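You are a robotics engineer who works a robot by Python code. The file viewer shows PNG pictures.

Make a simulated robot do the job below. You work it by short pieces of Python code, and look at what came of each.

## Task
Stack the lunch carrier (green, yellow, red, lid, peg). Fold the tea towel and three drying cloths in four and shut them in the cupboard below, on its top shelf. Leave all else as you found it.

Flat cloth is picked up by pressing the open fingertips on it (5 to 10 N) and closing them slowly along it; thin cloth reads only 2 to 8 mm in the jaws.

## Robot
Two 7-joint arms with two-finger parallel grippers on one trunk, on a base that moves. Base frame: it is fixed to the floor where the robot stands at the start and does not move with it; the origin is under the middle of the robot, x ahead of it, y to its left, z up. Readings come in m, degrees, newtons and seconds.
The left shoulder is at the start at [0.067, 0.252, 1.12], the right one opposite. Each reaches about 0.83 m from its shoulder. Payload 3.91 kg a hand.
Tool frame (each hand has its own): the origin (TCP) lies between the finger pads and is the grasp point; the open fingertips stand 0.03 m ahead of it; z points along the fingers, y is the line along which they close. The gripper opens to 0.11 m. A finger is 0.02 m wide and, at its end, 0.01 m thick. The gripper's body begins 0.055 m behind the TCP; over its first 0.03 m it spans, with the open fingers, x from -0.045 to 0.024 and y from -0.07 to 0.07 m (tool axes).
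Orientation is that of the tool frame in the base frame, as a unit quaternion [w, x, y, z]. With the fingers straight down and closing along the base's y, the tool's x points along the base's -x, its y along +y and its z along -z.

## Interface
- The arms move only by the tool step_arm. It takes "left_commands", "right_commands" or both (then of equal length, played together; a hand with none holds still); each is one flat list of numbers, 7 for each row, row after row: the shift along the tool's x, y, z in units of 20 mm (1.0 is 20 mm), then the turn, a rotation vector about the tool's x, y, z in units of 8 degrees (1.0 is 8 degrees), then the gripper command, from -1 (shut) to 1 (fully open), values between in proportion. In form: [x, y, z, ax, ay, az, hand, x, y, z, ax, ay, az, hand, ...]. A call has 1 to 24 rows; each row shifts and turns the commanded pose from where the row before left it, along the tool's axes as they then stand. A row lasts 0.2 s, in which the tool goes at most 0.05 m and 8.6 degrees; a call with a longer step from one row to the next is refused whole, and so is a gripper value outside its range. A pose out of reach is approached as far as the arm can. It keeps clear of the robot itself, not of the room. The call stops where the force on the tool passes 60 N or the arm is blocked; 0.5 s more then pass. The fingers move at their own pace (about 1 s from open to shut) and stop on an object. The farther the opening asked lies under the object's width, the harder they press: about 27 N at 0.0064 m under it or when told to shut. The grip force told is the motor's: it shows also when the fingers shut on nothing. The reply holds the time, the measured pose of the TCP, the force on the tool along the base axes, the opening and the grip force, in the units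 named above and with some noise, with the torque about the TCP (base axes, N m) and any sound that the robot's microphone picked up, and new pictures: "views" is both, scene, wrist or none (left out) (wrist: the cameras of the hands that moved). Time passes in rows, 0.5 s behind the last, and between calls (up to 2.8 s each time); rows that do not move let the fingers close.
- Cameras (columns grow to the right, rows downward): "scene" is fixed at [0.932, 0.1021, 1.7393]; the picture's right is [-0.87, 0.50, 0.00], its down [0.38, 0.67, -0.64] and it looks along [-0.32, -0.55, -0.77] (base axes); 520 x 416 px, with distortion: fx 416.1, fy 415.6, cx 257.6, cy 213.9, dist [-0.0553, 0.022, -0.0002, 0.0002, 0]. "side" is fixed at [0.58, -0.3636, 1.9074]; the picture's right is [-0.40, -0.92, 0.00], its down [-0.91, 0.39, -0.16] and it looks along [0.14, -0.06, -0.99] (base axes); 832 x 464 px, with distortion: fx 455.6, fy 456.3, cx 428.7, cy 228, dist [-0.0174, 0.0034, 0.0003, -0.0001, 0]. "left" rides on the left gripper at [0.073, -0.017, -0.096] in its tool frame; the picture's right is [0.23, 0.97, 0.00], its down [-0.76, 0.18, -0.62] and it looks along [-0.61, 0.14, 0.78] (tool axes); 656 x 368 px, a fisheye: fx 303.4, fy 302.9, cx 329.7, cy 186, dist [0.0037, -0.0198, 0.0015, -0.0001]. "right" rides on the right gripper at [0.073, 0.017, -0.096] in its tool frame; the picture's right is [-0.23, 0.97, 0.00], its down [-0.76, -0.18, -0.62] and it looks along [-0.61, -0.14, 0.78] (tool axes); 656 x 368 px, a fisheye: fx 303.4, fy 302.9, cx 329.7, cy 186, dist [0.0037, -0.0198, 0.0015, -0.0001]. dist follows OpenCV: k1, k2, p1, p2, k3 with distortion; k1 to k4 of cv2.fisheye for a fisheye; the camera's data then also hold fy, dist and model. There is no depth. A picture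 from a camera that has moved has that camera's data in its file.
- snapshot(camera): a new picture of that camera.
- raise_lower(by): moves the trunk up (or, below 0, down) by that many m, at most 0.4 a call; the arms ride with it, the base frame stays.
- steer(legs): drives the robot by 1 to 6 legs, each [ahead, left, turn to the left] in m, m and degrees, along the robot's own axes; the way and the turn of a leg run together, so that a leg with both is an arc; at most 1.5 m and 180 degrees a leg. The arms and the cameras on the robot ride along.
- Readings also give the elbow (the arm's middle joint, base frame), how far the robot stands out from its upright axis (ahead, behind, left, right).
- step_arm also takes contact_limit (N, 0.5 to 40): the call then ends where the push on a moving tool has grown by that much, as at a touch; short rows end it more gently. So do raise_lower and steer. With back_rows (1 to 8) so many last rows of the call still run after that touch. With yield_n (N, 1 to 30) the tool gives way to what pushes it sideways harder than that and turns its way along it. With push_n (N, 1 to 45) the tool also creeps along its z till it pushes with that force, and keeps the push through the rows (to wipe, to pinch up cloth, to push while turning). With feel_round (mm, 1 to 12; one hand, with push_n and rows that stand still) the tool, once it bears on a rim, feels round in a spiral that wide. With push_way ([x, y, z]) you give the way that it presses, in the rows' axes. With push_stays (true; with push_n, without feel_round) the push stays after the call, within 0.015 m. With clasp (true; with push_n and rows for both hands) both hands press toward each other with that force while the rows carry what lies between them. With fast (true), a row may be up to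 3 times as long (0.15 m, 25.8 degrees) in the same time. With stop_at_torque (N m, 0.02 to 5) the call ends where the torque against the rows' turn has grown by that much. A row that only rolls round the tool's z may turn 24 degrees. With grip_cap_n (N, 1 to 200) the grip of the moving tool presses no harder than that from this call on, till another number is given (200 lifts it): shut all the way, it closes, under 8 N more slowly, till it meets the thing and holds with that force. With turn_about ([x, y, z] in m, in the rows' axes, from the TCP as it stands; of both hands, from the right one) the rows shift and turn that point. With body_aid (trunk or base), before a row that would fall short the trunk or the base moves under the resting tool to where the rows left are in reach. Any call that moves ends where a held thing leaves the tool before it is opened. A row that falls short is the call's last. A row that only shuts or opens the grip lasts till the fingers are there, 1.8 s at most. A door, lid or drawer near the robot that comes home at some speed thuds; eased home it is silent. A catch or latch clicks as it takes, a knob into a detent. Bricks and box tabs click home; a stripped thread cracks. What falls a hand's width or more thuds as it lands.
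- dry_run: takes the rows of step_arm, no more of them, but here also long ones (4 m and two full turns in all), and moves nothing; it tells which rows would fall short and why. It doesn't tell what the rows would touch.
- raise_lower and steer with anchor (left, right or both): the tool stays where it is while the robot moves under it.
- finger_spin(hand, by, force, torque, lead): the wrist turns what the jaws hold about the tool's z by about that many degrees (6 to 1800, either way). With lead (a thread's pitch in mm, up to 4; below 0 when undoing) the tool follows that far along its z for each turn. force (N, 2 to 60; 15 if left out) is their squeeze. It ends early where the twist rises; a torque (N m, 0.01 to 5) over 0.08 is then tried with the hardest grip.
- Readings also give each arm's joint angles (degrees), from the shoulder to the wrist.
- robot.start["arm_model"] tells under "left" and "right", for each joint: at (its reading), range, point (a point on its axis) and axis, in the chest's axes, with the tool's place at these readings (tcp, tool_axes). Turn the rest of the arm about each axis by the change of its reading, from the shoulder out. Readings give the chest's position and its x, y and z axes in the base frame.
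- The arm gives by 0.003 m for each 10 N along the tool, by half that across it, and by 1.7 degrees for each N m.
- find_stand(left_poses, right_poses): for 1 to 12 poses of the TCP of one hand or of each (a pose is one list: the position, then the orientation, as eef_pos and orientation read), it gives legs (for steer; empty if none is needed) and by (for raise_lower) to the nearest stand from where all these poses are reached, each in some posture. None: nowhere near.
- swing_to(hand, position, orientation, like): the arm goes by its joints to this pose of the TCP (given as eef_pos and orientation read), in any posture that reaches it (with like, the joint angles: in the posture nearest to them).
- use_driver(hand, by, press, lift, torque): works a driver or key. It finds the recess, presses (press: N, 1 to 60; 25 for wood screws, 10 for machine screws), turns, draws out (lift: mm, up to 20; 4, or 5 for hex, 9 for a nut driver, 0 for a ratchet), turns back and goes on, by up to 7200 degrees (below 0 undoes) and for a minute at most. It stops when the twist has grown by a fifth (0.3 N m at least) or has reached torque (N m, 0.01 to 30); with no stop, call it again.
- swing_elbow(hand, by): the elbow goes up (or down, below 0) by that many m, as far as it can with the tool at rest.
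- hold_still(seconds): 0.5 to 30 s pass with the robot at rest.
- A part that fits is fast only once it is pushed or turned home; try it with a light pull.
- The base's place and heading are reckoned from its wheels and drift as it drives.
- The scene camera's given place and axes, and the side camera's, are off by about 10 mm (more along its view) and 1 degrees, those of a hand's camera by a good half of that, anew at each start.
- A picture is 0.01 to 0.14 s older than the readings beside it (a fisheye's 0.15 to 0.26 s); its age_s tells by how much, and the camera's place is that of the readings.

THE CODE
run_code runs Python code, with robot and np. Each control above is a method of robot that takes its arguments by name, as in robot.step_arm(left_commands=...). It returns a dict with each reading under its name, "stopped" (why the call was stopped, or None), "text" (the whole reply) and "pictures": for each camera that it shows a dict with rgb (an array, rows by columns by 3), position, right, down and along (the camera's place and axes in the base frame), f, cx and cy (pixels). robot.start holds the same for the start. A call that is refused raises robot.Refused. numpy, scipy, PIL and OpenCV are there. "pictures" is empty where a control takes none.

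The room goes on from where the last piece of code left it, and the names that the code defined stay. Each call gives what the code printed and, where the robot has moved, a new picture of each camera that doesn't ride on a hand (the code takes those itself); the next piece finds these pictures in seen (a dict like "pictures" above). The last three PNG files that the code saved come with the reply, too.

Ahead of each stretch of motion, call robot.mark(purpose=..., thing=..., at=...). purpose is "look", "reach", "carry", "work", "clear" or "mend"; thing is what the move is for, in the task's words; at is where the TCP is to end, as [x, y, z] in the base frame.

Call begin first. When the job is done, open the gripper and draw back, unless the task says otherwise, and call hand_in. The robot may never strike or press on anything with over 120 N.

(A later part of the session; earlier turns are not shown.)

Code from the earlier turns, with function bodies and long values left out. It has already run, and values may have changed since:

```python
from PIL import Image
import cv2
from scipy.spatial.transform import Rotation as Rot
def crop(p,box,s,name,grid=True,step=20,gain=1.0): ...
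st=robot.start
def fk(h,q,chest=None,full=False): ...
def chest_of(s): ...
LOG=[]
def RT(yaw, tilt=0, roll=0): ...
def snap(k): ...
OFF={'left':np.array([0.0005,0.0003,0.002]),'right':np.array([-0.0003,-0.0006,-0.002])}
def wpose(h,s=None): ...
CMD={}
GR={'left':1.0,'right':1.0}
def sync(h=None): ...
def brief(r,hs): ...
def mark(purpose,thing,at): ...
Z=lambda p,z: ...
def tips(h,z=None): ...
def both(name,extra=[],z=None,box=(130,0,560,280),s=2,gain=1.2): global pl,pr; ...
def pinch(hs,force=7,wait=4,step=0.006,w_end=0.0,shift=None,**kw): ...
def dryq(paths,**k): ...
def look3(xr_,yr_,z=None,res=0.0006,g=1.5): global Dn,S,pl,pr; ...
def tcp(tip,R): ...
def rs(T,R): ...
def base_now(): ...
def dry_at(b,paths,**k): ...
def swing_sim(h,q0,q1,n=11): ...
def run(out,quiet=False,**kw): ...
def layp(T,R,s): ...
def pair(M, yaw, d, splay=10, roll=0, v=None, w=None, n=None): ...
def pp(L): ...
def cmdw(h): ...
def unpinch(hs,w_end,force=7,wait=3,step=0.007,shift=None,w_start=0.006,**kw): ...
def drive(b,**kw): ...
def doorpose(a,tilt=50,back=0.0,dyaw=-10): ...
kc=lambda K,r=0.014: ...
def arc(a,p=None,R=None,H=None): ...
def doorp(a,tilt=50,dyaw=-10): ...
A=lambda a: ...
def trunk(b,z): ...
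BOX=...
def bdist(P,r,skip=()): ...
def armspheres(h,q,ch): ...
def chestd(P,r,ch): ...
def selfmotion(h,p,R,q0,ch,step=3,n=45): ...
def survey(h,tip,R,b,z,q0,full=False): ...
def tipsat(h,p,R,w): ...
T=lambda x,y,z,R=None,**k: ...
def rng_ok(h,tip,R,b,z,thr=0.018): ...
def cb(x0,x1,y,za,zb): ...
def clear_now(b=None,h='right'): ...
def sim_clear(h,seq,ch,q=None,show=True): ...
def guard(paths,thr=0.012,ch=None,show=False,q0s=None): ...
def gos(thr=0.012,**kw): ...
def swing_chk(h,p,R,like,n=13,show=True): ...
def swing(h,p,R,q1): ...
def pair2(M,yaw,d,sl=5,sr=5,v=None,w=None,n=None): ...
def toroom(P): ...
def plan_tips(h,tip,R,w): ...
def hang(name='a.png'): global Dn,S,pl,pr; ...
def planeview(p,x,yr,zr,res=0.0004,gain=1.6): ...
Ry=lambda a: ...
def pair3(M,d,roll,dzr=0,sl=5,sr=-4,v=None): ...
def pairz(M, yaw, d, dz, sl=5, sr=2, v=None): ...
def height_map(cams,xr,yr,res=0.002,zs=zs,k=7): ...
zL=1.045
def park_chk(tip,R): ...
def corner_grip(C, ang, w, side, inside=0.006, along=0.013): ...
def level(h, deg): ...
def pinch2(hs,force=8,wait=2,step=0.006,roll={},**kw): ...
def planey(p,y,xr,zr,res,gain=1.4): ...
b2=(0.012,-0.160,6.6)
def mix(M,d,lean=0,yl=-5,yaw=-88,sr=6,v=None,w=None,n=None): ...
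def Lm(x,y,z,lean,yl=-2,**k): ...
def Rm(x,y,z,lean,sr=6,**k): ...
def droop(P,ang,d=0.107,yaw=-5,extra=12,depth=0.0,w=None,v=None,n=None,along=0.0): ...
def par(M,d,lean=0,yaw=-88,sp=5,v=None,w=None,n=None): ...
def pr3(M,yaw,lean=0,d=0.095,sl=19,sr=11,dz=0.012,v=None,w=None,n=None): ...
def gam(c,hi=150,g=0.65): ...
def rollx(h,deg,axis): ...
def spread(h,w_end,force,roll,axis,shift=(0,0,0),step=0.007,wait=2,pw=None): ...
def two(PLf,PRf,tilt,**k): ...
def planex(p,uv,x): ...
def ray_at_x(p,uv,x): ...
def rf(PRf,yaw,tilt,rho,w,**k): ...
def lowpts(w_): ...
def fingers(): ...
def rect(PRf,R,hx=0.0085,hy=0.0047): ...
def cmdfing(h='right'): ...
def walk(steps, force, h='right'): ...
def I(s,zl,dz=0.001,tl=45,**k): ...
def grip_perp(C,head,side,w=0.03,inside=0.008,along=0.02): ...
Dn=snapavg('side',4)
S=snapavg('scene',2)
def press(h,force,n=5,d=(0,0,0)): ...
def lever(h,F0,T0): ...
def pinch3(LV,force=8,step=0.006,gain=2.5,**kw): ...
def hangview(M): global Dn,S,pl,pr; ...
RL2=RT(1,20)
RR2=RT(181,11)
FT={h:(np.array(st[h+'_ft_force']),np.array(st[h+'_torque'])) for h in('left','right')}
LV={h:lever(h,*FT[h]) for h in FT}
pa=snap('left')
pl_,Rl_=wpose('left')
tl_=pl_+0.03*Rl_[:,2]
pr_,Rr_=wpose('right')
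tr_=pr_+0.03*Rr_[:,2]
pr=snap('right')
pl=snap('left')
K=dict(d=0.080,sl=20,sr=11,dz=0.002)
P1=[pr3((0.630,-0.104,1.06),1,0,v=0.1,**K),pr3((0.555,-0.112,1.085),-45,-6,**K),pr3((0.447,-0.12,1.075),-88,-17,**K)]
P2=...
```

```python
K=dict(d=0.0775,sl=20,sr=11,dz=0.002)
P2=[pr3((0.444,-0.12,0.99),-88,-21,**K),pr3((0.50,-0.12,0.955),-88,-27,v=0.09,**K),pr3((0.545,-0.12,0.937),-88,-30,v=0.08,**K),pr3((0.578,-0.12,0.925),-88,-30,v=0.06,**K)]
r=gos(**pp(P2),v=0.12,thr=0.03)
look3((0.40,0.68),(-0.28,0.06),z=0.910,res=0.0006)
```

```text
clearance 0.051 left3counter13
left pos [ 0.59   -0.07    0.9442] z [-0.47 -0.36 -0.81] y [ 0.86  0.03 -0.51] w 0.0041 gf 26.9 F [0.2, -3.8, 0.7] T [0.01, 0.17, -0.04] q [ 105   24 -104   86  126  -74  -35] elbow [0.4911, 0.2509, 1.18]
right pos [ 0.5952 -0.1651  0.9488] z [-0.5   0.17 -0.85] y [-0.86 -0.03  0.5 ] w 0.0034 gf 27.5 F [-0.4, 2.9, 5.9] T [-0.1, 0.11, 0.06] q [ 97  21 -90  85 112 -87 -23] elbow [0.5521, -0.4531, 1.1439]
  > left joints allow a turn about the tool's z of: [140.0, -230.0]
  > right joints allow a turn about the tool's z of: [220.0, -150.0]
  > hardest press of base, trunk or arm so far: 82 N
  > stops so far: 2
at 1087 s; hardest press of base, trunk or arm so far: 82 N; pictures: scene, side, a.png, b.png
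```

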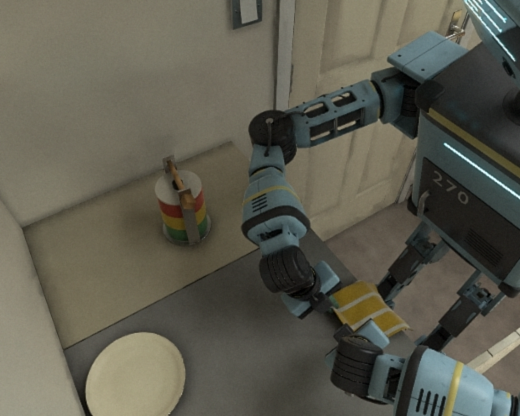

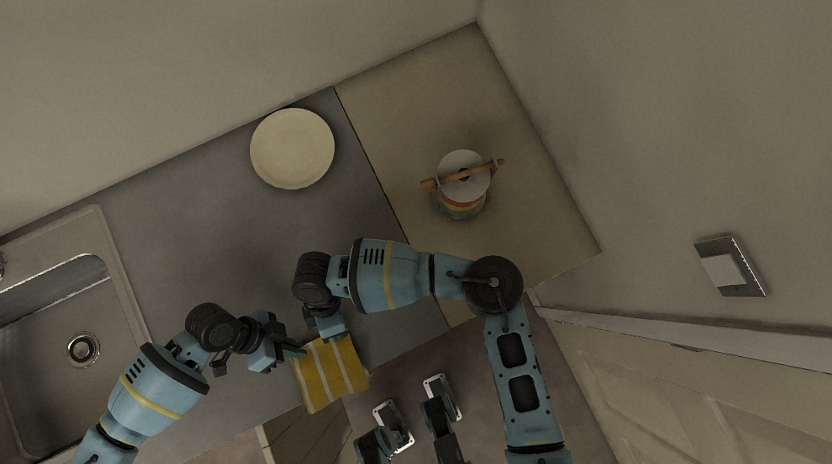

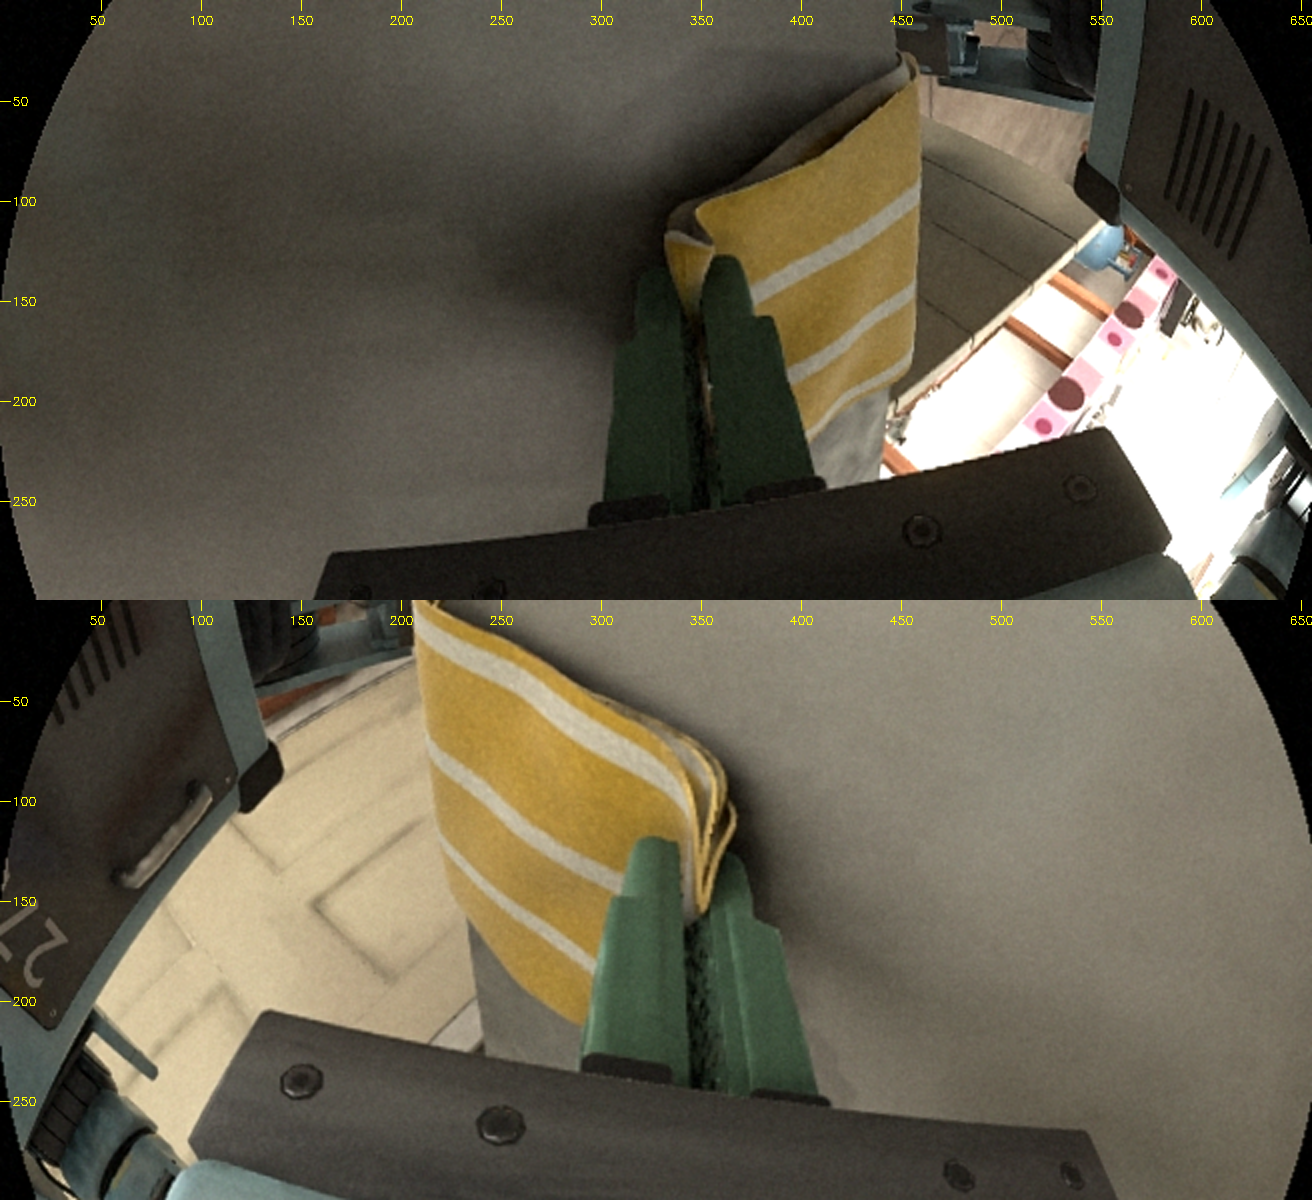

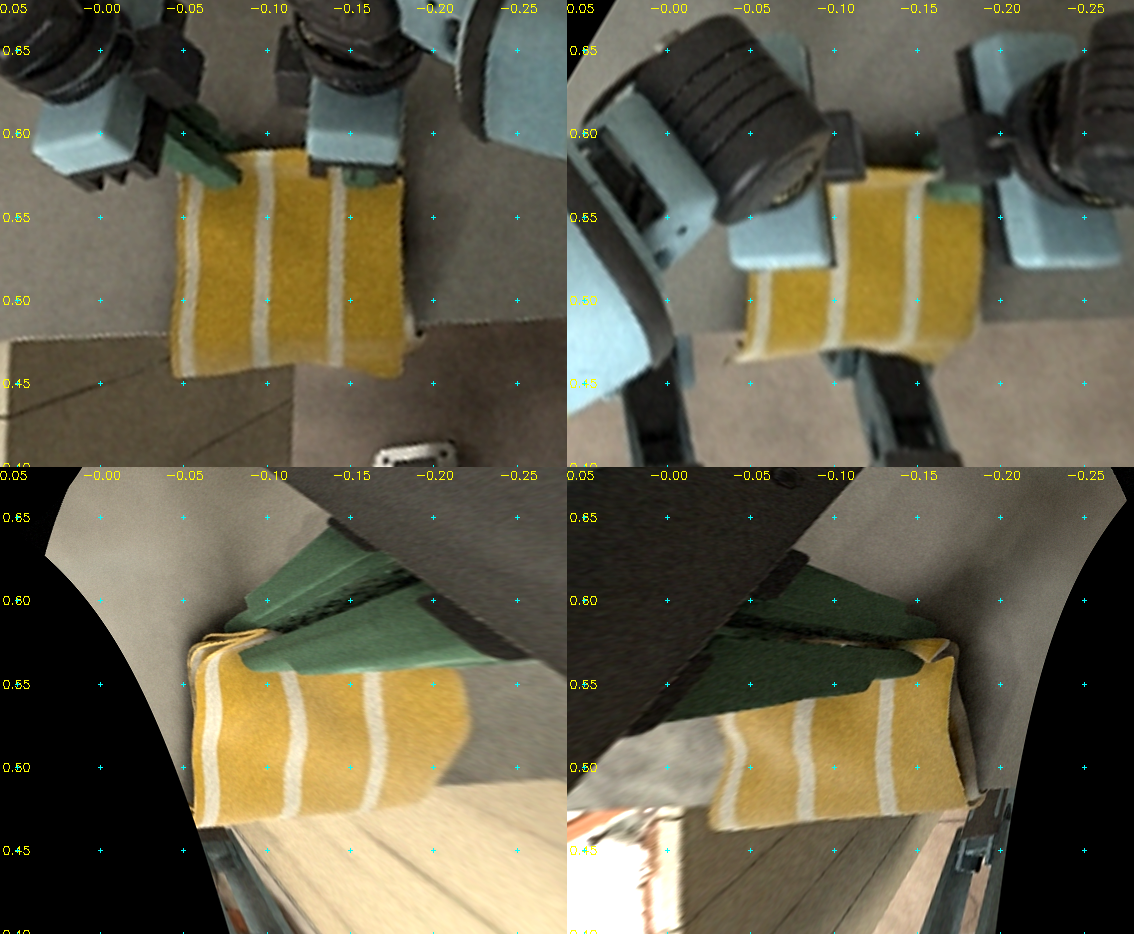

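```python
K=dict(d=0.076,sl=20,sr=11,dz=0.003)
P3=[pr3((0.60,-0.12,0.929),-88,-30,v=0.07,**K),pr3((0.632,-0.12,0.928),-88,-30,v=0.07,**K),pr3((0.637,-0.12,0.931),-88,-30,w=0.024,n=3,**K),pr3((0.672,-0.12,0.929),-88,-29,w=0.024,v=0.06,**K),pr3((0.69,-0.12,0.975),-86,-15,w=0.03,d=0.10,sl=20,sr=11,dz=0,v=0.1)]
print(dryq(pp(P3)))
r=gos(**pp(P3),v=0.12,thr=0.03)
look3((0.44,0.72),(-0.28,0.06),z=0.914,res=0.0006)
```

```text
every row is in reach
clearance 0.049 left0counter13
left pos [ 0.6938 -0.0587  0.9966] z [-0.23 -0.36 -0.91] y [ 0.96  0.06 -0.27] w 0.0309 gf 0.1 F [0.3, -1.2, -1.1] T [0.09, 0.08, -0.04] q [ 111   20 -102   72  121  -75  -42] elbow [0.502, 0.2269, 1.216]
right pos [ 0.7026 -0.176   0.9995] z [-0.26  0.17 -0.95] y [-0.96 -0.07  0.26] w 0.0284 gf 0.1 F [0.2, 0.2, 0.8] T [-0.05, 0.01, 0.03] q [106  18 -90  71 106 -88 -36] elbow [0.5609, -0.4319, 1.1909]
  > left joints allow a turn about the tool's z of: [130.0, -230.0]
  > right joints allow a turn about the tool's z of: [230.0, -130.0]
  > hardest press of base, trunk or arm so far: 82 N
  > stops so far: 2
at 1091 s; hardest press of base, trunk or arm so far: 82 N; pictures: scene, side, a.png, b.png
```

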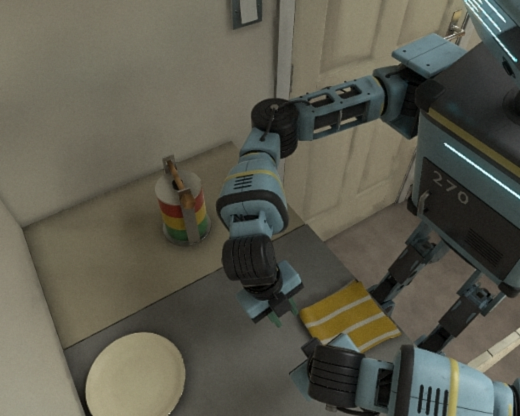

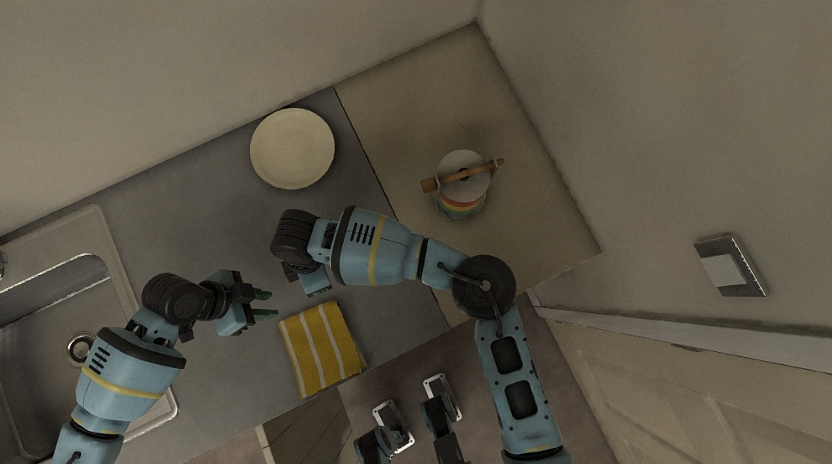

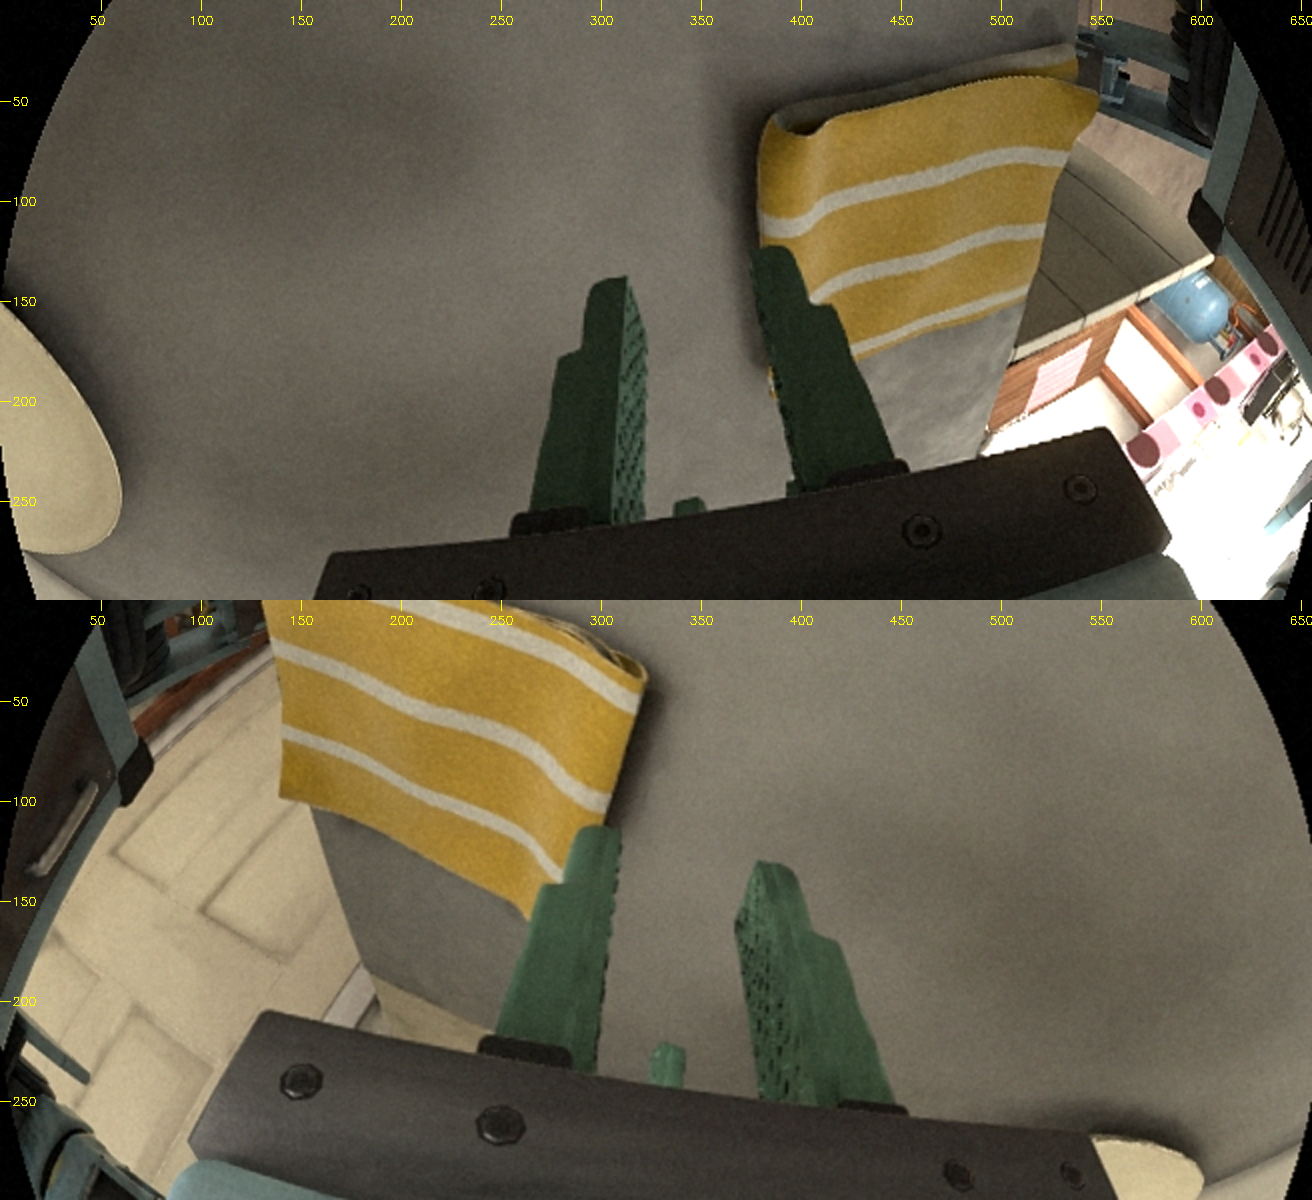

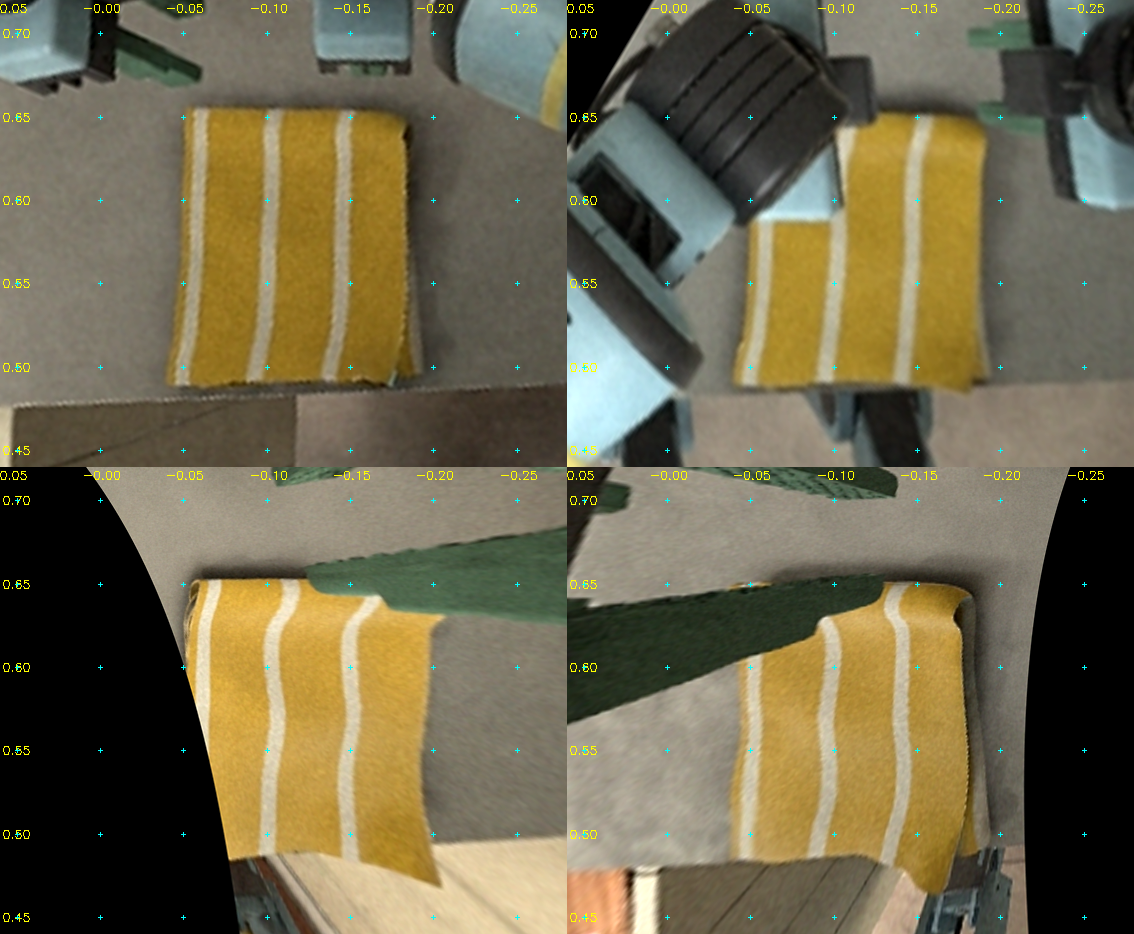

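```python
def RH(yaw,tilt=85,rho=-90): return RT(yaw,tilt)@Rot.from_euler('z',rho,degrees=True).as_matrix()
print(RH(10).round(2))
bq=np.array([-0.05,-0.165,6.0])
for yaw,tl in[(5,85),(15,85),(25,85),(15,75)]:
    print('counter',yaw,tl,rng_ok('right',np.array([0.478,-0.115,0.92]),RH(yaw,tl),bq,1.212,thr=0.0))
for z in (1.212,1.12,1.045):
  for tipp,yaw,tl in[((0.38,-0.06,0.68),15,80),((0.70,-0.02,0.665),12,80),((0.70,-0.02,0.665),20,80),((0.60,-0.02,0.535),12,78)]:
    print(z,tipp,yaw,tl,rng_ok('right',np.array(tipp),RH(yaw,tl),bq,z))
for tipp,yaw,tl in[((0.60,-0.115,0.92),-50,30),((0.60,-0.115,0.92),-70,25),((0.60,-0.115,0.92),-60,35),((0.55,-0.115,0.92),-60,30)]:
    print('left',tipp,yaw,tl,rng_ok('left',np.array(tipp),RT(yaw,tl),bq,1.212))
print(BOX if 'BOX' in globals() else None)
```

```text
[[ 0.17 -0.09  0.98]
 [-0.98 -0.02  0.17]
 [-0.   -1.   -0.09]]
counter 5 85 best 0.076 counter12 j3 -146..-43 j2 -13..-3 j4 101 elbow [ 0.33 -0.28  1.2 ]..[ 0.06 -0.37  0.88]
counter 15 85 best 0.078 counter12 j3 -146..-37 j2 -5..-2 j4 105 elbow [ 0.34 -0.33  1.19]..[ 0.05 -0.38  0.87]
counter 25 85 best 0.069 counter11 j3 -146..-30 j2 1..-1 j4 108 elbow [ 0.35 -0.37  1.19]..[ 0.04 -0.39  0.87]
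counter 15 75 best 0.082 counter12 j3 -145..-36 j2 -6..-3 j4 109 elbow [ 0.34 -0.32  1.24]..[ 0.06 -0.37  0.88]
1.212 (0.38, -0.06, 0.68) 15 80 best 0.019 door13 j3 -121..-106 j2 -4..-1 j4 57 elbow [ 0.2  -0.34  0.93]..[ 0.17 -0.36  0.91]
1.212 (0.7, -0.02, 0.665) 12 80 unreach
1.212 (0.7, -0.02, 0.665) 20 80 unreach
1.212 (0.6, -0.02, 0.535) 12 78 unreach
1.12 (0.38, -0.06, 0.68) 15 80 best 0.053 door13 j3 -145..-57 j2 -14..0 j4 87 elbow [ 0.3  -0.28  0.94]..[ 0.04 -0.39  0.78]
1.12 (0.7, -0.02, 0.665) 12 80 unreach
1.12 (0.7, -0.02, 0.665) 20 80 unreach
1.12 (0.6, -0.02, 0.535) 12 78 unreach
1.045 (0.38, -0.06, 0.68) 15 80 best 0.064 door13 j3 -143..-57 j2 -17..0 j4 103 elbow [ 0.34 -0.26  0.94]..[ 0.03 -0.39  0.7 ]
1.045 (0.7, -0.02, 0.665) 12 80 best 0.015 counter7
1.045 (0.7, -0.02, 0.665) 20 80 best 0.032 counter6 j3 -146..-12 j2 -17..-22 j4 28 elbow [ 0.32 -0.26  0.89]..[ 0.26 -0.25  0.82]
1.045 (0.6, -0.02, 0.535) 12 78 unreach
left (0.6, -0.115, 0.92) -50 30 best 0.060 counter11 j3 -146..0 j2 -2..-21 j4 60 elbow [0.29 0.09 1.27]..[ 0.23 -0.    1.03]
left (0.6, -0.115, 0.92) -70 25 best 0.057 counter11 j3 -145..-4 j2 -6..-16 j4 41 elbow [0.3  0.07 1.23]..[0.27 0.03 1.08]
left (0.6, -0.115, 0.92) -60 35 best 0.048 counter11 j3 -145..-4 j2 0..-14 j4 58 elbow [0.3  0.11 1.26]..[0.24 0.03 1.02]
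left (0.55, -0.115, 0.92) -60 30 best 0.060 counter11 j3 -145..-7 j2 1..-16 j4 73 elbow [0.29 0.12 1.29]..[0.21 0.02 0.99]
{'counter': ((-0.017, -0.7, 0.872), (0.6, 1.2, 0.908)), 'rwall': ((0.02, -0.245, 0), (0.6, -0.2, 0.872)), 'lwall': ((0.02, 0.204, 0), (0.6, 1.0, 0.872)), 'shelf': ((0.06, -0.2, 0.5), (0.6, 0.2, 0.513)), 'door': ((-0.425, 0.212, 0.1), (0.02, 0.262, 0.868)), 'tleg': ((0.01, -0.31, 0), (0.07, -0.25, 0.872)), 'wall': ((-1, -1, 0), (1, -0.615, 2)), 'frame': ((-0.1, -1, 0), (-0.04, -0.595, 2)), 'carrier': ((np.float64(0.1771848142551845), np.float64(-0.4555848380879393), 0.9), (np.float64(0.3071848142551845), np.float64(-0.3255848380879393), 1.103)), 'peg': ((np.float64(0.2321848142551845), np.float64(-0.4905848380879393), 1.06), (np.float64(0.2721848142551845), np.float64(-0.29058483808793933), 1.1))}
at 1091 s; hardest press of base, trunk or arm so far: 82 N; pictures: none, as the robot has not moved
```

```python
ch=trunk(bq,1.045); print(ch[0]); p_,R_,pts,axs=fk('right',np.array(st['right_joint angles']),ch,True); print('shoulder',pts[1].round(3),np.linalg.norm(pts[3]-pts[1]),np.linalg.norm(pts[5]-pts[3]),np.linalg.norm(p_-pts[5]))
for b_ in (bq,np.array([-0.02,-0.16,6.5]),np.array(b2)):
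  print('base',b_)
  for tipp,yaw,tl in[((0.60,-0.025,0.535),20,75),((0.60,-0.025,0.535),30,75),((0.60,-0.025,0.535),20,60),((0.70,-0.025,0.665),25,75),((0.70,-0.025,0.665),20,60),((0.60,-0.22,0.535),5,75),((0.70,-0.22,0.665),5,75)]:
    print('  ',tipp,yaw,tl,rng_ok('right',np.array(tipp),RH(yaw,tl),b_,1.045))
```

```text
[ 0.0113 -0.1586  1.045 ]
shoulder [ 0.054 -0.407  1.034] 0.33415246384014047 0.3086191909614513 0.18994916240729984
base [-0.05  -0.165  6.   ]
   (0.6, -0.025, 0.535) 20 75 best 0.019 shelf12 j3 -141..-88 j2 -19..-16 j4 18 elbow [ 0.25 -0.26  0.81]..[ 0.24 -0.27  0.8 ]
   (0.6, -0.025, 0.535) 30 75 best 0.026 shelf11 j3 -145..-34 j2 -14..-14 j4 29 elbow [ 0.28 -0.28  0.83]..[ 0.22 -0.29  0.77]
   (0.6, -0.025, 0.535) 20 60 best 0.037 shelf12 j3 -145..-42 j2 -16..-13 j4 40 elbow [ 0.31 -0.27  0.87]..[ 0.22 -0.29  0.77]
   (0.7, -0.025, 0.665) 25 75 best 0.044 counter7 j3 -125..-9 j2 -8..-21 j4 39 elbow [ 0.34 -0.31  0.9 ]..[ 0.25 -0.26  0.8 ]
   (0.7, -0.025, 0.665) 20 60 best 0.020 counter7 j3 -31..-13 j2 -16..-22 j4 40 elbow [ 0.28 -0.28  0.83]..[ 0.26 -0.25  0.82]
   (0.6, -0.22, 0.535) 5 75 best 0.032 rwall11 j3 -146..-18 j2 2..-5 j4 62 elbow [ 0.34 -0.38  0.86]..[ 0.13 -0.36  0.71]
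   (0.7, -0.22, 0.665) 5 75 best 0.001 rwall11
base [-0.02 -0.16  6.5 ]
   (0.6, -0.025, 0.535) 20 75 best 0.033 shelf12 j3 -146..-53 j2 -15..-10 j4 40 elbow [ 0.32 -0.27  0.84]..[ 0.23 -0.3   0.75]
   (0.6, -0.025, 0.535) 30 75 best 0.026 shelf11 j3 -145..-39 j2 -10..-8 j4 45 elbow [ 0.34 -0.29  0.84]..[ 0.22 -0.32  0.74]
   (0.6, -0.025, 0.535) 20 60 best 0.043 shelf12 j3 -145..-45 j2 -14..-9 j4 52 elbow [ 0.36 -0.27  0.89]..[ 0.23 -0.31  0.75]
   (0.7, -0.025, 0.665) 25 75 best 0.053 counter7 j3 -107..-22 j2 1..-15 j4 54 elbow [ 0.38 -0.35  0.88]..[ 0.25 -0.28  0.77]
   (0.7, -0.025, 0.665) 20 60 best 0.027 counter7 j3 -54..-22 j2 -4..-18 j4 55 elbow [ 0.32 -0.32  0.81]..[ 0.27 -0.27  0.79]
   (0.6, -0.22, 0.535) 5 75 best 0.032 rwall11 j3 -144..-20 j2 5..-2 j4 69 elbow [ 0.37 -0.39  0.86]..[ 0.13 -0.37  0.7 ]
   (0.7, -0.22, 0.665) 5 75 best 0.001 rwall11
base [ 0.012 -0.16   6.6  ]
   (0.6, -0.025, 0.535) 20 75 best 0.033 shelf12 j3 -144..-56 j2 -13..-6 j4 49 elbow [ 0.36 -0.28  0.84]..[ 0.24 -0.32  0.73]
   (0.6, -0.025, 0.535) 30 75 best 0.026 shelf11 j3 -145..-44 j2 -9..-5 j4 54 elbow [ 0.38 -0.3   0.85]..[ 0.23 -0.34  0.72]
   (0.6, -0.025, 0.535) 20 60 best 0.043 shelf12 j3 -145..-48 j2 -13..-7 j4 60 elbow [ 0.39 -0.28  0.89]..[ 0.24 -0.32  0.73]
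   (0.7, -0.025, 0.665) 25 75 best 0.057 counter7 j3 -101..-28 j2 5..-12 j4 63 elbow [ 0.4  -0.37  0.86]..[ 0.26 -0.3   0.75]
   (0.7, -0.025, 0.665) 20 60 best 0.031 counter7 j3 -61..-30 j2 0..-13 j4 65 elbow [ 0.35 -0.35  0.8 ]..[ 0.28 -0.29  0.77]
   (0.6, -0.22, 0.535) 5 75 best 0.032 rwall11 j3 -145..-21 j2 6..-1 j4 75 elbow [ 0.4  -0.39  0.86]..[ 0.14 -0.38  0.7 ]
   (0.7, -0.22, 0.665) 5 75 best 0.001 rwall11
at 1091 s; hardest press of base, trunk or arm so far: 82 N; pictures: none, as the robot has not moved
```

```python
import inspect
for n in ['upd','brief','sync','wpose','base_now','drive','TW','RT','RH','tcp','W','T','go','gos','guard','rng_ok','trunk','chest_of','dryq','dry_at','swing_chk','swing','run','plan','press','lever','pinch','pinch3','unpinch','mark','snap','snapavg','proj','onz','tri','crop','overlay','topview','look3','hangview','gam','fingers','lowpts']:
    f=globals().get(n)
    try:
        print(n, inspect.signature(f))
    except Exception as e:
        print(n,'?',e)
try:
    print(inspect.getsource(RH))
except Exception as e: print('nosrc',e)
print(st.keys() if hasattr(st,'keys') else type(st))
print(base_now(), chest_of(st)[0])
```

```text
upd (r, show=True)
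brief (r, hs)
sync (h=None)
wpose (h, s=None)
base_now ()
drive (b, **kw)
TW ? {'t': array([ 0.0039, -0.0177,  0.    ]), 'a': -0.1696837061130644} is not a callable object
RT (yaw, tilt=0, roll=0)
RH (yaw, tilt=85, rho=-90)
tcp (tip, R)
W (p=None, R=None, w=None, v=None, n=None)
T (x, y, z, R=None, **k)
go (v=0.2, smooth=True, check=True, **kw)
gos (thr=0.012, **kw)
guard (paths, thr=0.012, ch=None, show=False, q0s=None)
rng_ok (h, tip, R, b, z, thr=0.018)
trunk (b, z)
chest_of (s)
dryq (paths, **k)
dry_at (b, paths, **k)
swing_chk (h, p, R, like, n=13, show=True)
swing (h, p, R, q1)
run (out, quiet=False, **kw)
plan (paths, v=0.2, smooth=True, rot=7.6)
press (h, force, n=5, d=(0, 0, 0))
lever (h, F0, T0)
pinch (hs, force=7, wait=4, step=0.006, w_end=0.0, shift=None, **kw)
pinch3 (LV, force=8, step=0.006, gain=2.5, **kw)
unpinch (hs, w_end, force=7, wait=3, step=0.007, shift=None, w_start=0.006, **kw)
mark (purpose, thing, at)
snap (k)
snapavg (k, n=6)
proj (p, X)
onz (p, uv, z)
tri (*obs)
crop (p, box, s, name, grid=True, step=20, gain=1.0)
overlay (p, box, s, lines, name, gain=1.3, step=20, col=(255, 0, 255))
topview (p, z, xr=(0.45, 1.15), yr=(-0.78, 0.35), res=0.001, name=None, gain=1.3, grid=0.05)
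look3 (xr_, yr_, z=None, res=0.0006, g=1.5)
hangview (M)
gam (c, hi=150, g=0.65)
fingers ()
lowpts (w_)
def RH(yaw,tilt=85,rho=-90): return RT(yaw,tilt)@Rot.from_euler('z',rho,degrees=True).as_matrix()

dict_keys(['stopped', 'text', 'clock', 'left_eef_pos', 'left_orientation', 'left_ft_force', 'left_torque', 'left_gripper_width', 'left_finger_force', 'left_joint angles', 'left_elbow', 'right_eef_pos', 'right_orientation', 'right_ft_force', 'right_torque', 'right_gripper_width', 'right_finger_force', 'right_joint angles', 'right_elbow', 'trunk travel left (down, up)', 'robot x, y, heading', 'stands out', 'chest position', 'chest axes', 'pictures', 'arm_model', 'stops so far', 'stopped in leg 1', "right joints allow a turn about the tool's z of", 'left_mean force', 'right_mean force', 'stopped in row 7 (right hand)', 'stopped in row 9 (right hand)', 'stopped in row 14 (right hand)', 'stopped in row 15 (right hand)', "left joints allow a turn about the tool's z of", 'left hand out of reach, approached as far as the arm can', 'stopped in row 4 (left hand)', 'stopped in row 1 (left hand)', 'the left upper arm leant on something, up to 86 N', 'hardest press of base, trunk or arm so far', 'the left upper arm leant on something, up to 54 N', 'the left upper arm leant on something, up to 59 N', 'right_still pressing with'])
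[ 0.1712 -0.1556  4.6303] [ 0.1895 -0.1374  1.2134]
at 1091 s; hardest press of base, trunk or arm so far: 82 N; pictures: none, as the robot has not moved
```

```python
look3((0.42,0.78),(-0.30,0.06),res=0.0007)
Image.fromarray(np.vstack([cv2.resize(S['rgb'],None,fx=1.6,fy=1.6,interpolation=cv2.INTER_CUBIC),Dn['rgb']])).save('c.png')
```

```text
at 1091 s; hardest press of base, trunk or arm so far: 82 N; pictures: a.png, b.png, c.png
```

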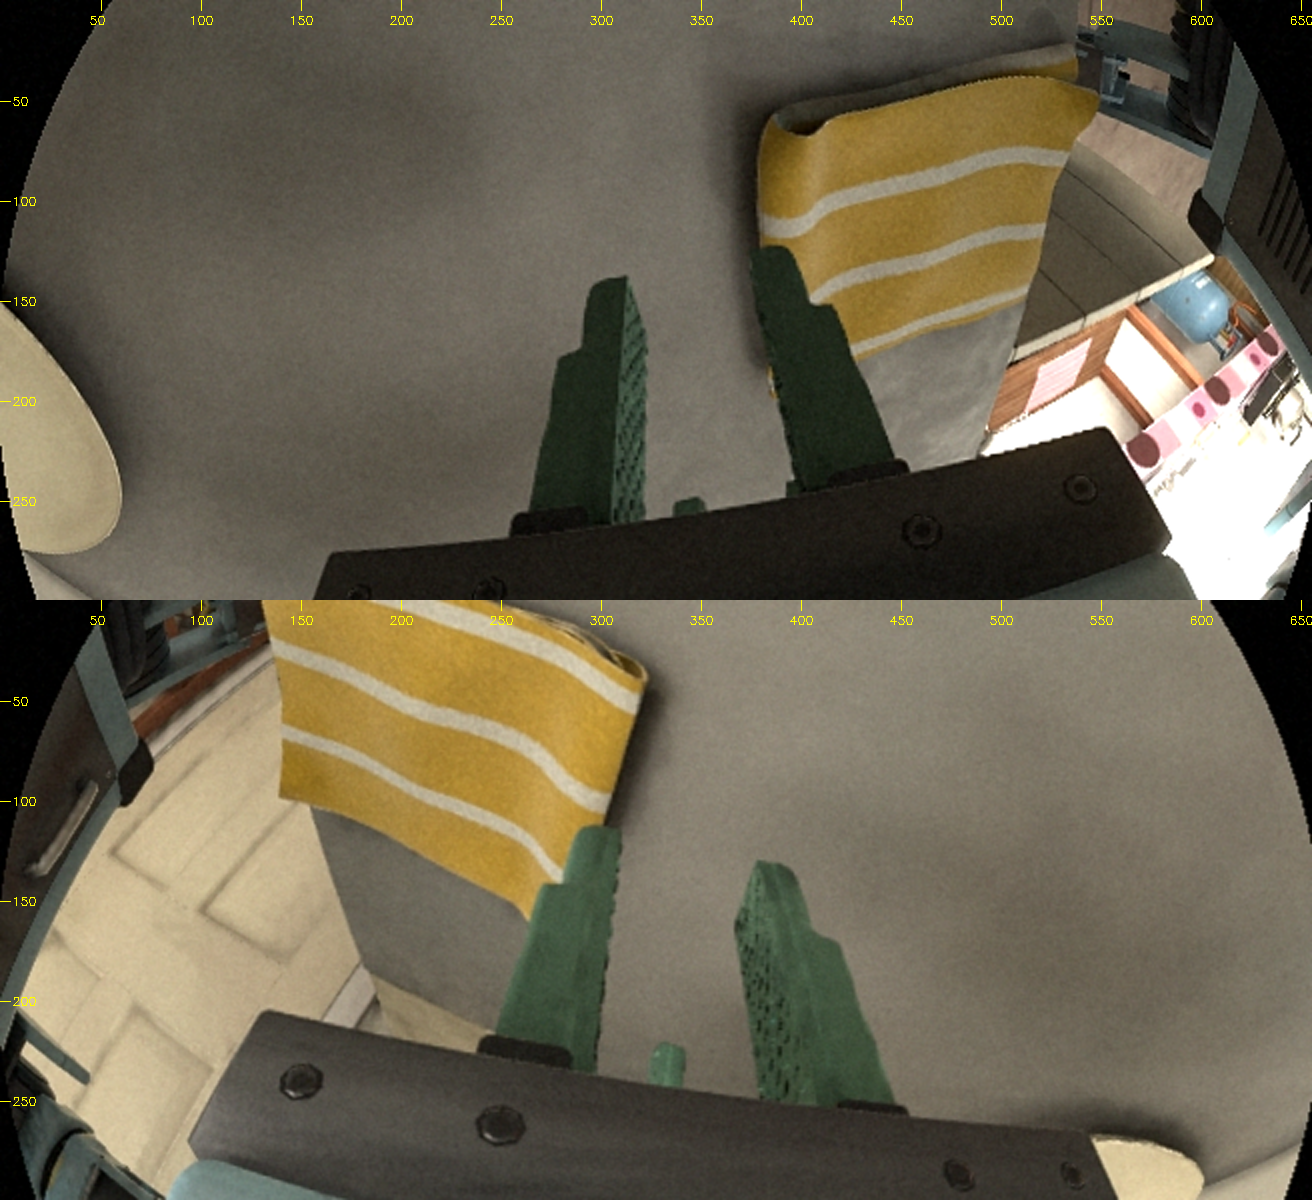

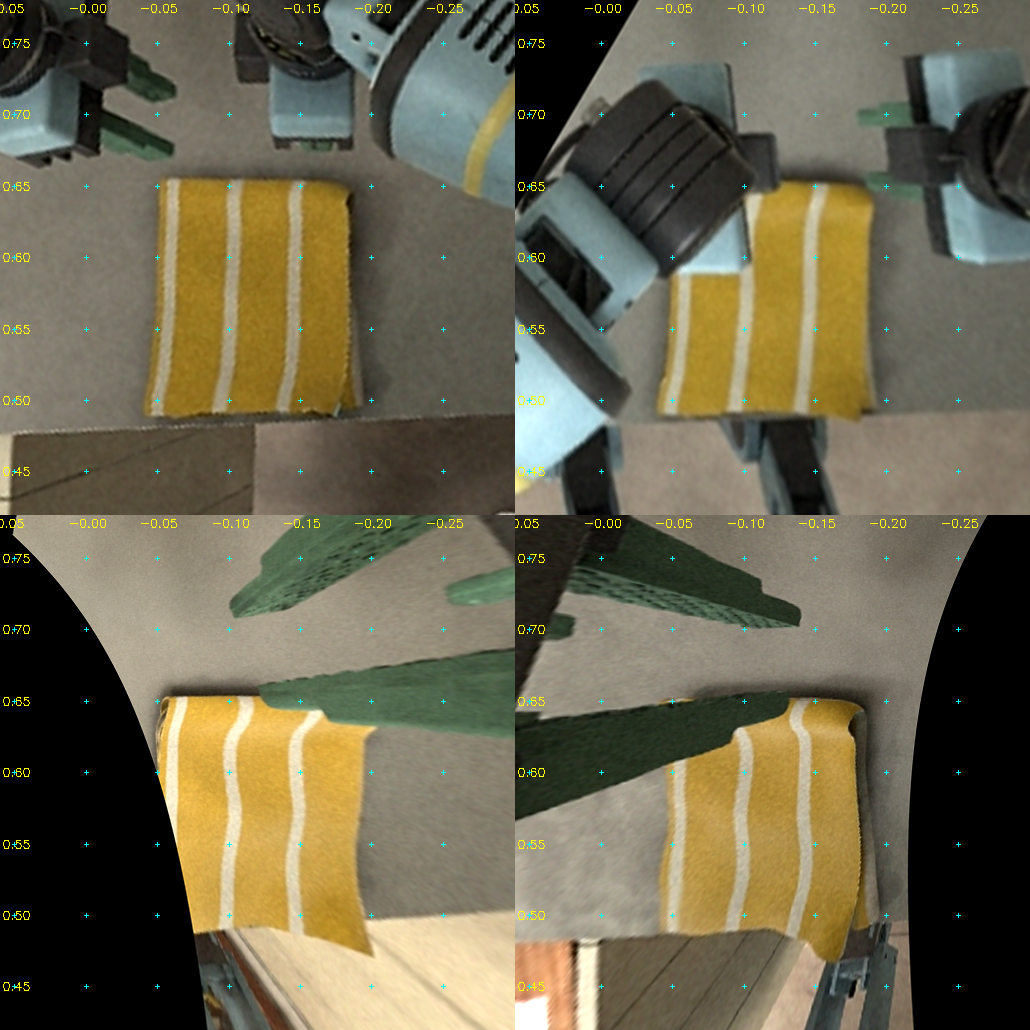

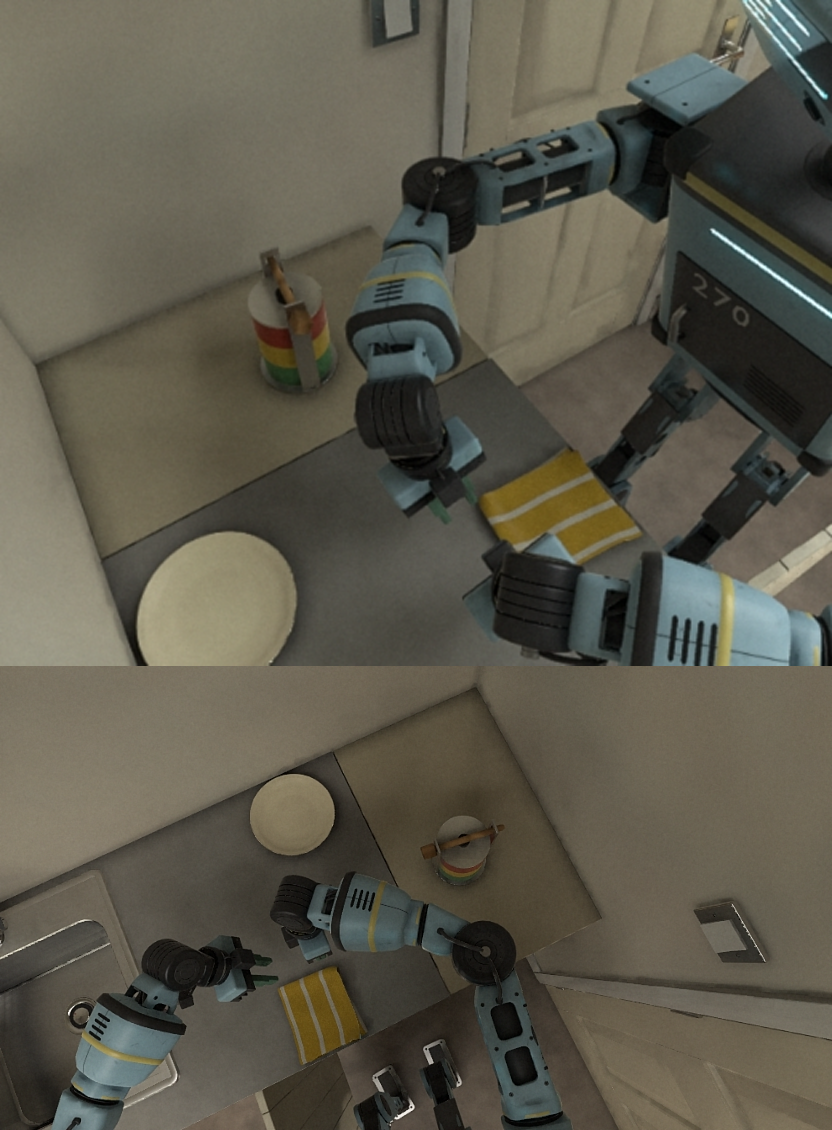

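```python
brief(st,['left','right'])
# left parking postures used when the trunk was low
seen_=set()
for i,l in enumerate(LOG):
    if 'chest position' in l and l['chest position'][2]<1.07 and 'left_joint angles' in l:
        k=tuple(np.round(np.array(l['left_joint angles'])/4).astype(int))+tuple(np.round(np.array(l['robot x, y, heading'][:2])/0.01).astype(int))
        if k not in seen_:
            seen_.add(k); print(i,round(l['clock']),np.round(l['robot x, y, heading'],3),np.round(l['chest position'],3),np.round(l['left_joint angles']),l['left_elbow'],l['left_eef_pos'],'leant' in l['text'])
print(BOX)
print(OFF)
```

```text
left pos [ 0.6938 -0.0587  0.9966] z [-0.23 -0.36 -0.91] y [ 0.96  0.06 -0.27] w 0.0309 gf 0.1 F [0.3, -1.2, -1.1] T [0.09, 0.08, -0.04] q [ 111   20 -102   72  121  -75  -42] elbow [0.502, 0.2269, 1.216]
right pos [ 0.7026 -0.176   0.9995] z [-0.26  0.17 -0.95] y [-0.96 -0.07  0.26] w 0.0284 gf 0.1 F [0.2, 0.2, 0.8] T [-0.05, 0.01, 0.03] q [106  18 -90  71 106 -88 -36] elbow [0.5609, -0.4319, 1.1909]
  > left joints allow a turn about the tool's z of: [130.0, -230.0]
  > right joints allow a turn about the tool's z of: [230.0, -130.0]
  > hardest press of base, trunk or arm so far: 82 N
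  > stops so far: 2
84 221 [-0.078 -0.172  2.2  ] [-0.005 -0.165  1.003] [156.  62. -80. 108. -62. 104. 172.] [0.1472, 0.373, 1.086] [0.3577, 0.1414, 1.0615] False
85 224 [-0.078 -0.172  2.2  ] [-0.005 -0.165  1.003] [156.  62. -80. 108. -62. 103. 172.] [0.1469, 0.3739, 1.0859] [0.3574, 0.1413, 1.0609] False
87 233 [ 0.024 -0.142  2.   ] [ 0.092 -0.138  1.004] [154.  62. -81. 108. -62. 103. 172.] [0.2481, 0.403, 1.0811] [0.4553, 0.1678, 1.0517] True
90 242 [ 0.024 -0.142  2.   ] [ 0.09  -0.137  1.033] [148.  61. -76. 107. -63. 105. 173.] [0.2521, 0.3999, 1.1029] [0.4591, 0.1701, 1.0792] True
169 483 [-0.05  -0.158  7.1  ] [ 0.013 -0.149  1.045] [ 102.   58.  -30.  114.  109. -105.  -19.] [0.151, 0.3978, 0.9881] [0.3588, 0.1693, 1.0287] False
172 493 [ 0.099 -0.152  6.8  ] [ 0.164 -0.147  1.045] [ 102.   58.  -30.  114.  109. -105.  -19.] [0.3012, 0.401, 0.9882] [0.5091, 0.1725, 1.0278] False
215 631 [-0.053 -0.148  6.8  ] [ 0.008 -0.141  1.045] [ 105.   57.  -32.  112.  109. -106.  -21.] [0.1558, 0.401, 0.9931] [0.3626, 0.1747, 1.0333] False
216 636 [-0.053 -0.148  6.8  ] [ 0.008 -0.141  1.046] [ 104.   57.  -33.  112.  109. -106.  -21.] [0.1551, 0.4011, 0.9931] [0.3626, 0.1748, 1.0323] False
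221 652 [ 0.006 -0.146  6.7  ] [ 0.069 -0.137  1.045] [ 104.   57.  -33.  112.  109. -106.  -21.] [0.2159, 0.4048, 0.9932] [0.4236, 0.1788, 1.0321] False
297 926 [-0.053 -0.147  5.9  ] [ 0.011 -0.141  1.044] [ 104.   54.  -33.  111.  107. -107.  -21.] [0.178, 0.391, 0.9872] [0.3788, 0.1632, 1.0283] False
{'counter': ((-0.017, -0.7, 0.872), (0.6, 1.2, 0.908)), 'rwall': ((0.02, -0.245, 0), (0.6, -0.2, 0.872)), 'lwall': ((0.02, 0.204, 0), (0.6, 1.0, 0.872)), 'shelf': ((0.06, -0.2, 0.5), (0.6, 0.2, 0.513)), 'door': ((-0.425, 0.212, 0.1), (0.02, 0.262, 0.868)), 'tleg': ((0.01, -0.31, 0), (0.07, -0.25, 0.872)), 'wall': ((-1, -1, 0), (1, -0.615, 2)), 'frame': ((-0.1, -1, 0), (-0.04, -0.595, 2)), 'carrier': ((np.float64(0.1771848142551845), np.float64(-0.4555848380879393), 0.9), (np.float64(0.3071848142551845), np.float64(-0.3255848380879393), 1.103)), 'peg': ((np.float64(0.2321848142551845), np.float64(-0.4905848380879393), 1.06), (np.float64(0.2721848142551845), np.float64(-0.29058483808793933), 1.1))}
{'left': array([0.0005, 0.0003, 0.002 ]), 'right': array([-0.0003, -0.0006, -0.002 ])}
at 1091 s; hardest press of base, trunk or arm so far: 82 N; pictures: none, as the robot has not moved
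```

```python
bS=(-0.02,-0.16,6.5)
chH=trunk(bS,1.212); chL=trunk(bS,zL)
for yaw in (15,22):
  for tilt in (80,90):
    RF=RH(yaw,tilt)
    Rmid=Rot.from_matrix([wpose('right')[1],RF]).mean().as_matrix()
    pr_=[T(0.46,-0.15,0.985,Rmid),T(0.44,-0.13,0.95,RF),T(0.478,-0.115,0.925,RF)]
    print('yaw',yaw,'tilt',tilt); guard({'right':pr_},None,ch=chH,show=True)
for yaw in (-55,-70):
    print('left',yaw); guard({'left':[T(0.575,-0.115,0.95,RT(yaw,28)),T(0.575,-0.115,0.915,RT(yaw,28)),T(0.535,-0.115,0.915,RT(yaw,28))]},None,ch=chH,show=True)
```

```text
yaw 15 tilt 80
   right 0 [ 0.445 -0.157  1.01 ] min 0.130 counter14 [ 115   28 -103  122   54  -73   11] elbow [ 0.37 -0.5   1.23] err 0.000
   right 1 [ 0.411 -0.138  0.955] min 0.121 counter13 [ 104    9 -131  123   -7 -107   36] elbow [ 0.38 -0.4   1.16] err 0.000
   right 2 [ 0.449 -0.123  0.93 ] min 0.081 counter13 [ 103    8 -131  114   -8  -99   38] elbow [ 0.38 -0.39  1.15] err 0.000
yaw 15 tilt 90
   right 0 [ 0.442 -0.157  1.008] min 0.130 counter14 [ 115   28 -105  125   47  -75   16] elbow [ 0.37 -0.5   1.23] err 0.000
   right 1 [ 0.411 -0.138  0.95 ] min 0.114 counter13 [ 102    5 -136  118  -16 -113   39] elbow [ 0.38 -0.38  1.14] err 0.000
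   right 2 [ 0.449 -0.123  0.925] min 0.076 counter13 [ 100    4 -136  108  -16 -105   41] elbow [ 0.38 -0.37  1.13] err 0.000
yaw 22 tilt 80
   right 0 [ 0.445 -0.158  1.01 ] min 0.129 counter14 [ 114   30 -102  123   53  -70    7] elbow [ 0.37 -0.51  1.22] err 0.000
   right 1 [ 0.413 -0.141  0.955] min 0.118 counter13 [ 101   17 -128  126  -18  -98   29] elbow [ 0.38 -0.44  1.14] err 0.000
   right 2 [ 0.451 -0.126  0.93 ] min 0.078 counter12 [ 100   15 -128  116  -18  -90   32] elbow [ 0.38 -0.43  1.13] err 0.000
yaw 22 tilt 90
   right 0 [ 0.443 -0.159  1.008] min 0.130 counter14 [ 113   30 -104  126   46  -71   12] elbow [ 0.37 -0.51  1.22] err 0.000
   right 1 [ 0.412 -0.141  0.95 ] min 0.111 counter13 [  99   14 -133  121  -28 -104   32] elbow [ 0.37 -0.43  1.12] err 0.000
   right 2 [ 0.45  -0.126  0.925] min 0.073 counter13 [  97   12 -133  111  -28  -97   36] elbow [ 0.37 -0.42  1.12] err 0.000
left -55
   left 0 [ 0.567 -0.103  0.976] min 0.094 counter12 [ 116   14 -111   76  103  -44   -3] elbow [0.31 0.19 1.23] err 0.000
   left 1 [ 0.567 -0.103  0.941] min 0.059 counter12 [ 112   13 -113   75  101  -42   -3] elbow [0.32 0.18 1.21] err 0.000
   left 2 [ 0.527 -0.103  0.941] min 0.060 counter12 [ 116   16 -117   87   95  -38    8] elbow [0.31 0.2  1.23] err 0.000
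left -70
   left 0 [ 0.57  -0.102  0.976] min 0.094 counter12 [ 111   14 -105   69  110  -52  -28] elbow [0.32 0.18 1.21] err 0.000
   left 1 [ 0.57  -0.102  0.941] min 0.059 counter12 [ 108   13 -106   68  109  -49  -29] elbow [0.32 0.18 1.19] err 0.000
   left 2 [ 0.53  -0.102  0.941] min 0.059 counter12 [ 110   18 -109   81  104  -45  -20] elbow [0.31 0.21 1.2 ] err 0.000
at 1091 s; hardest press of base, trunk or arm so far: 82 N; pictures: none, as the robot has not moved
```

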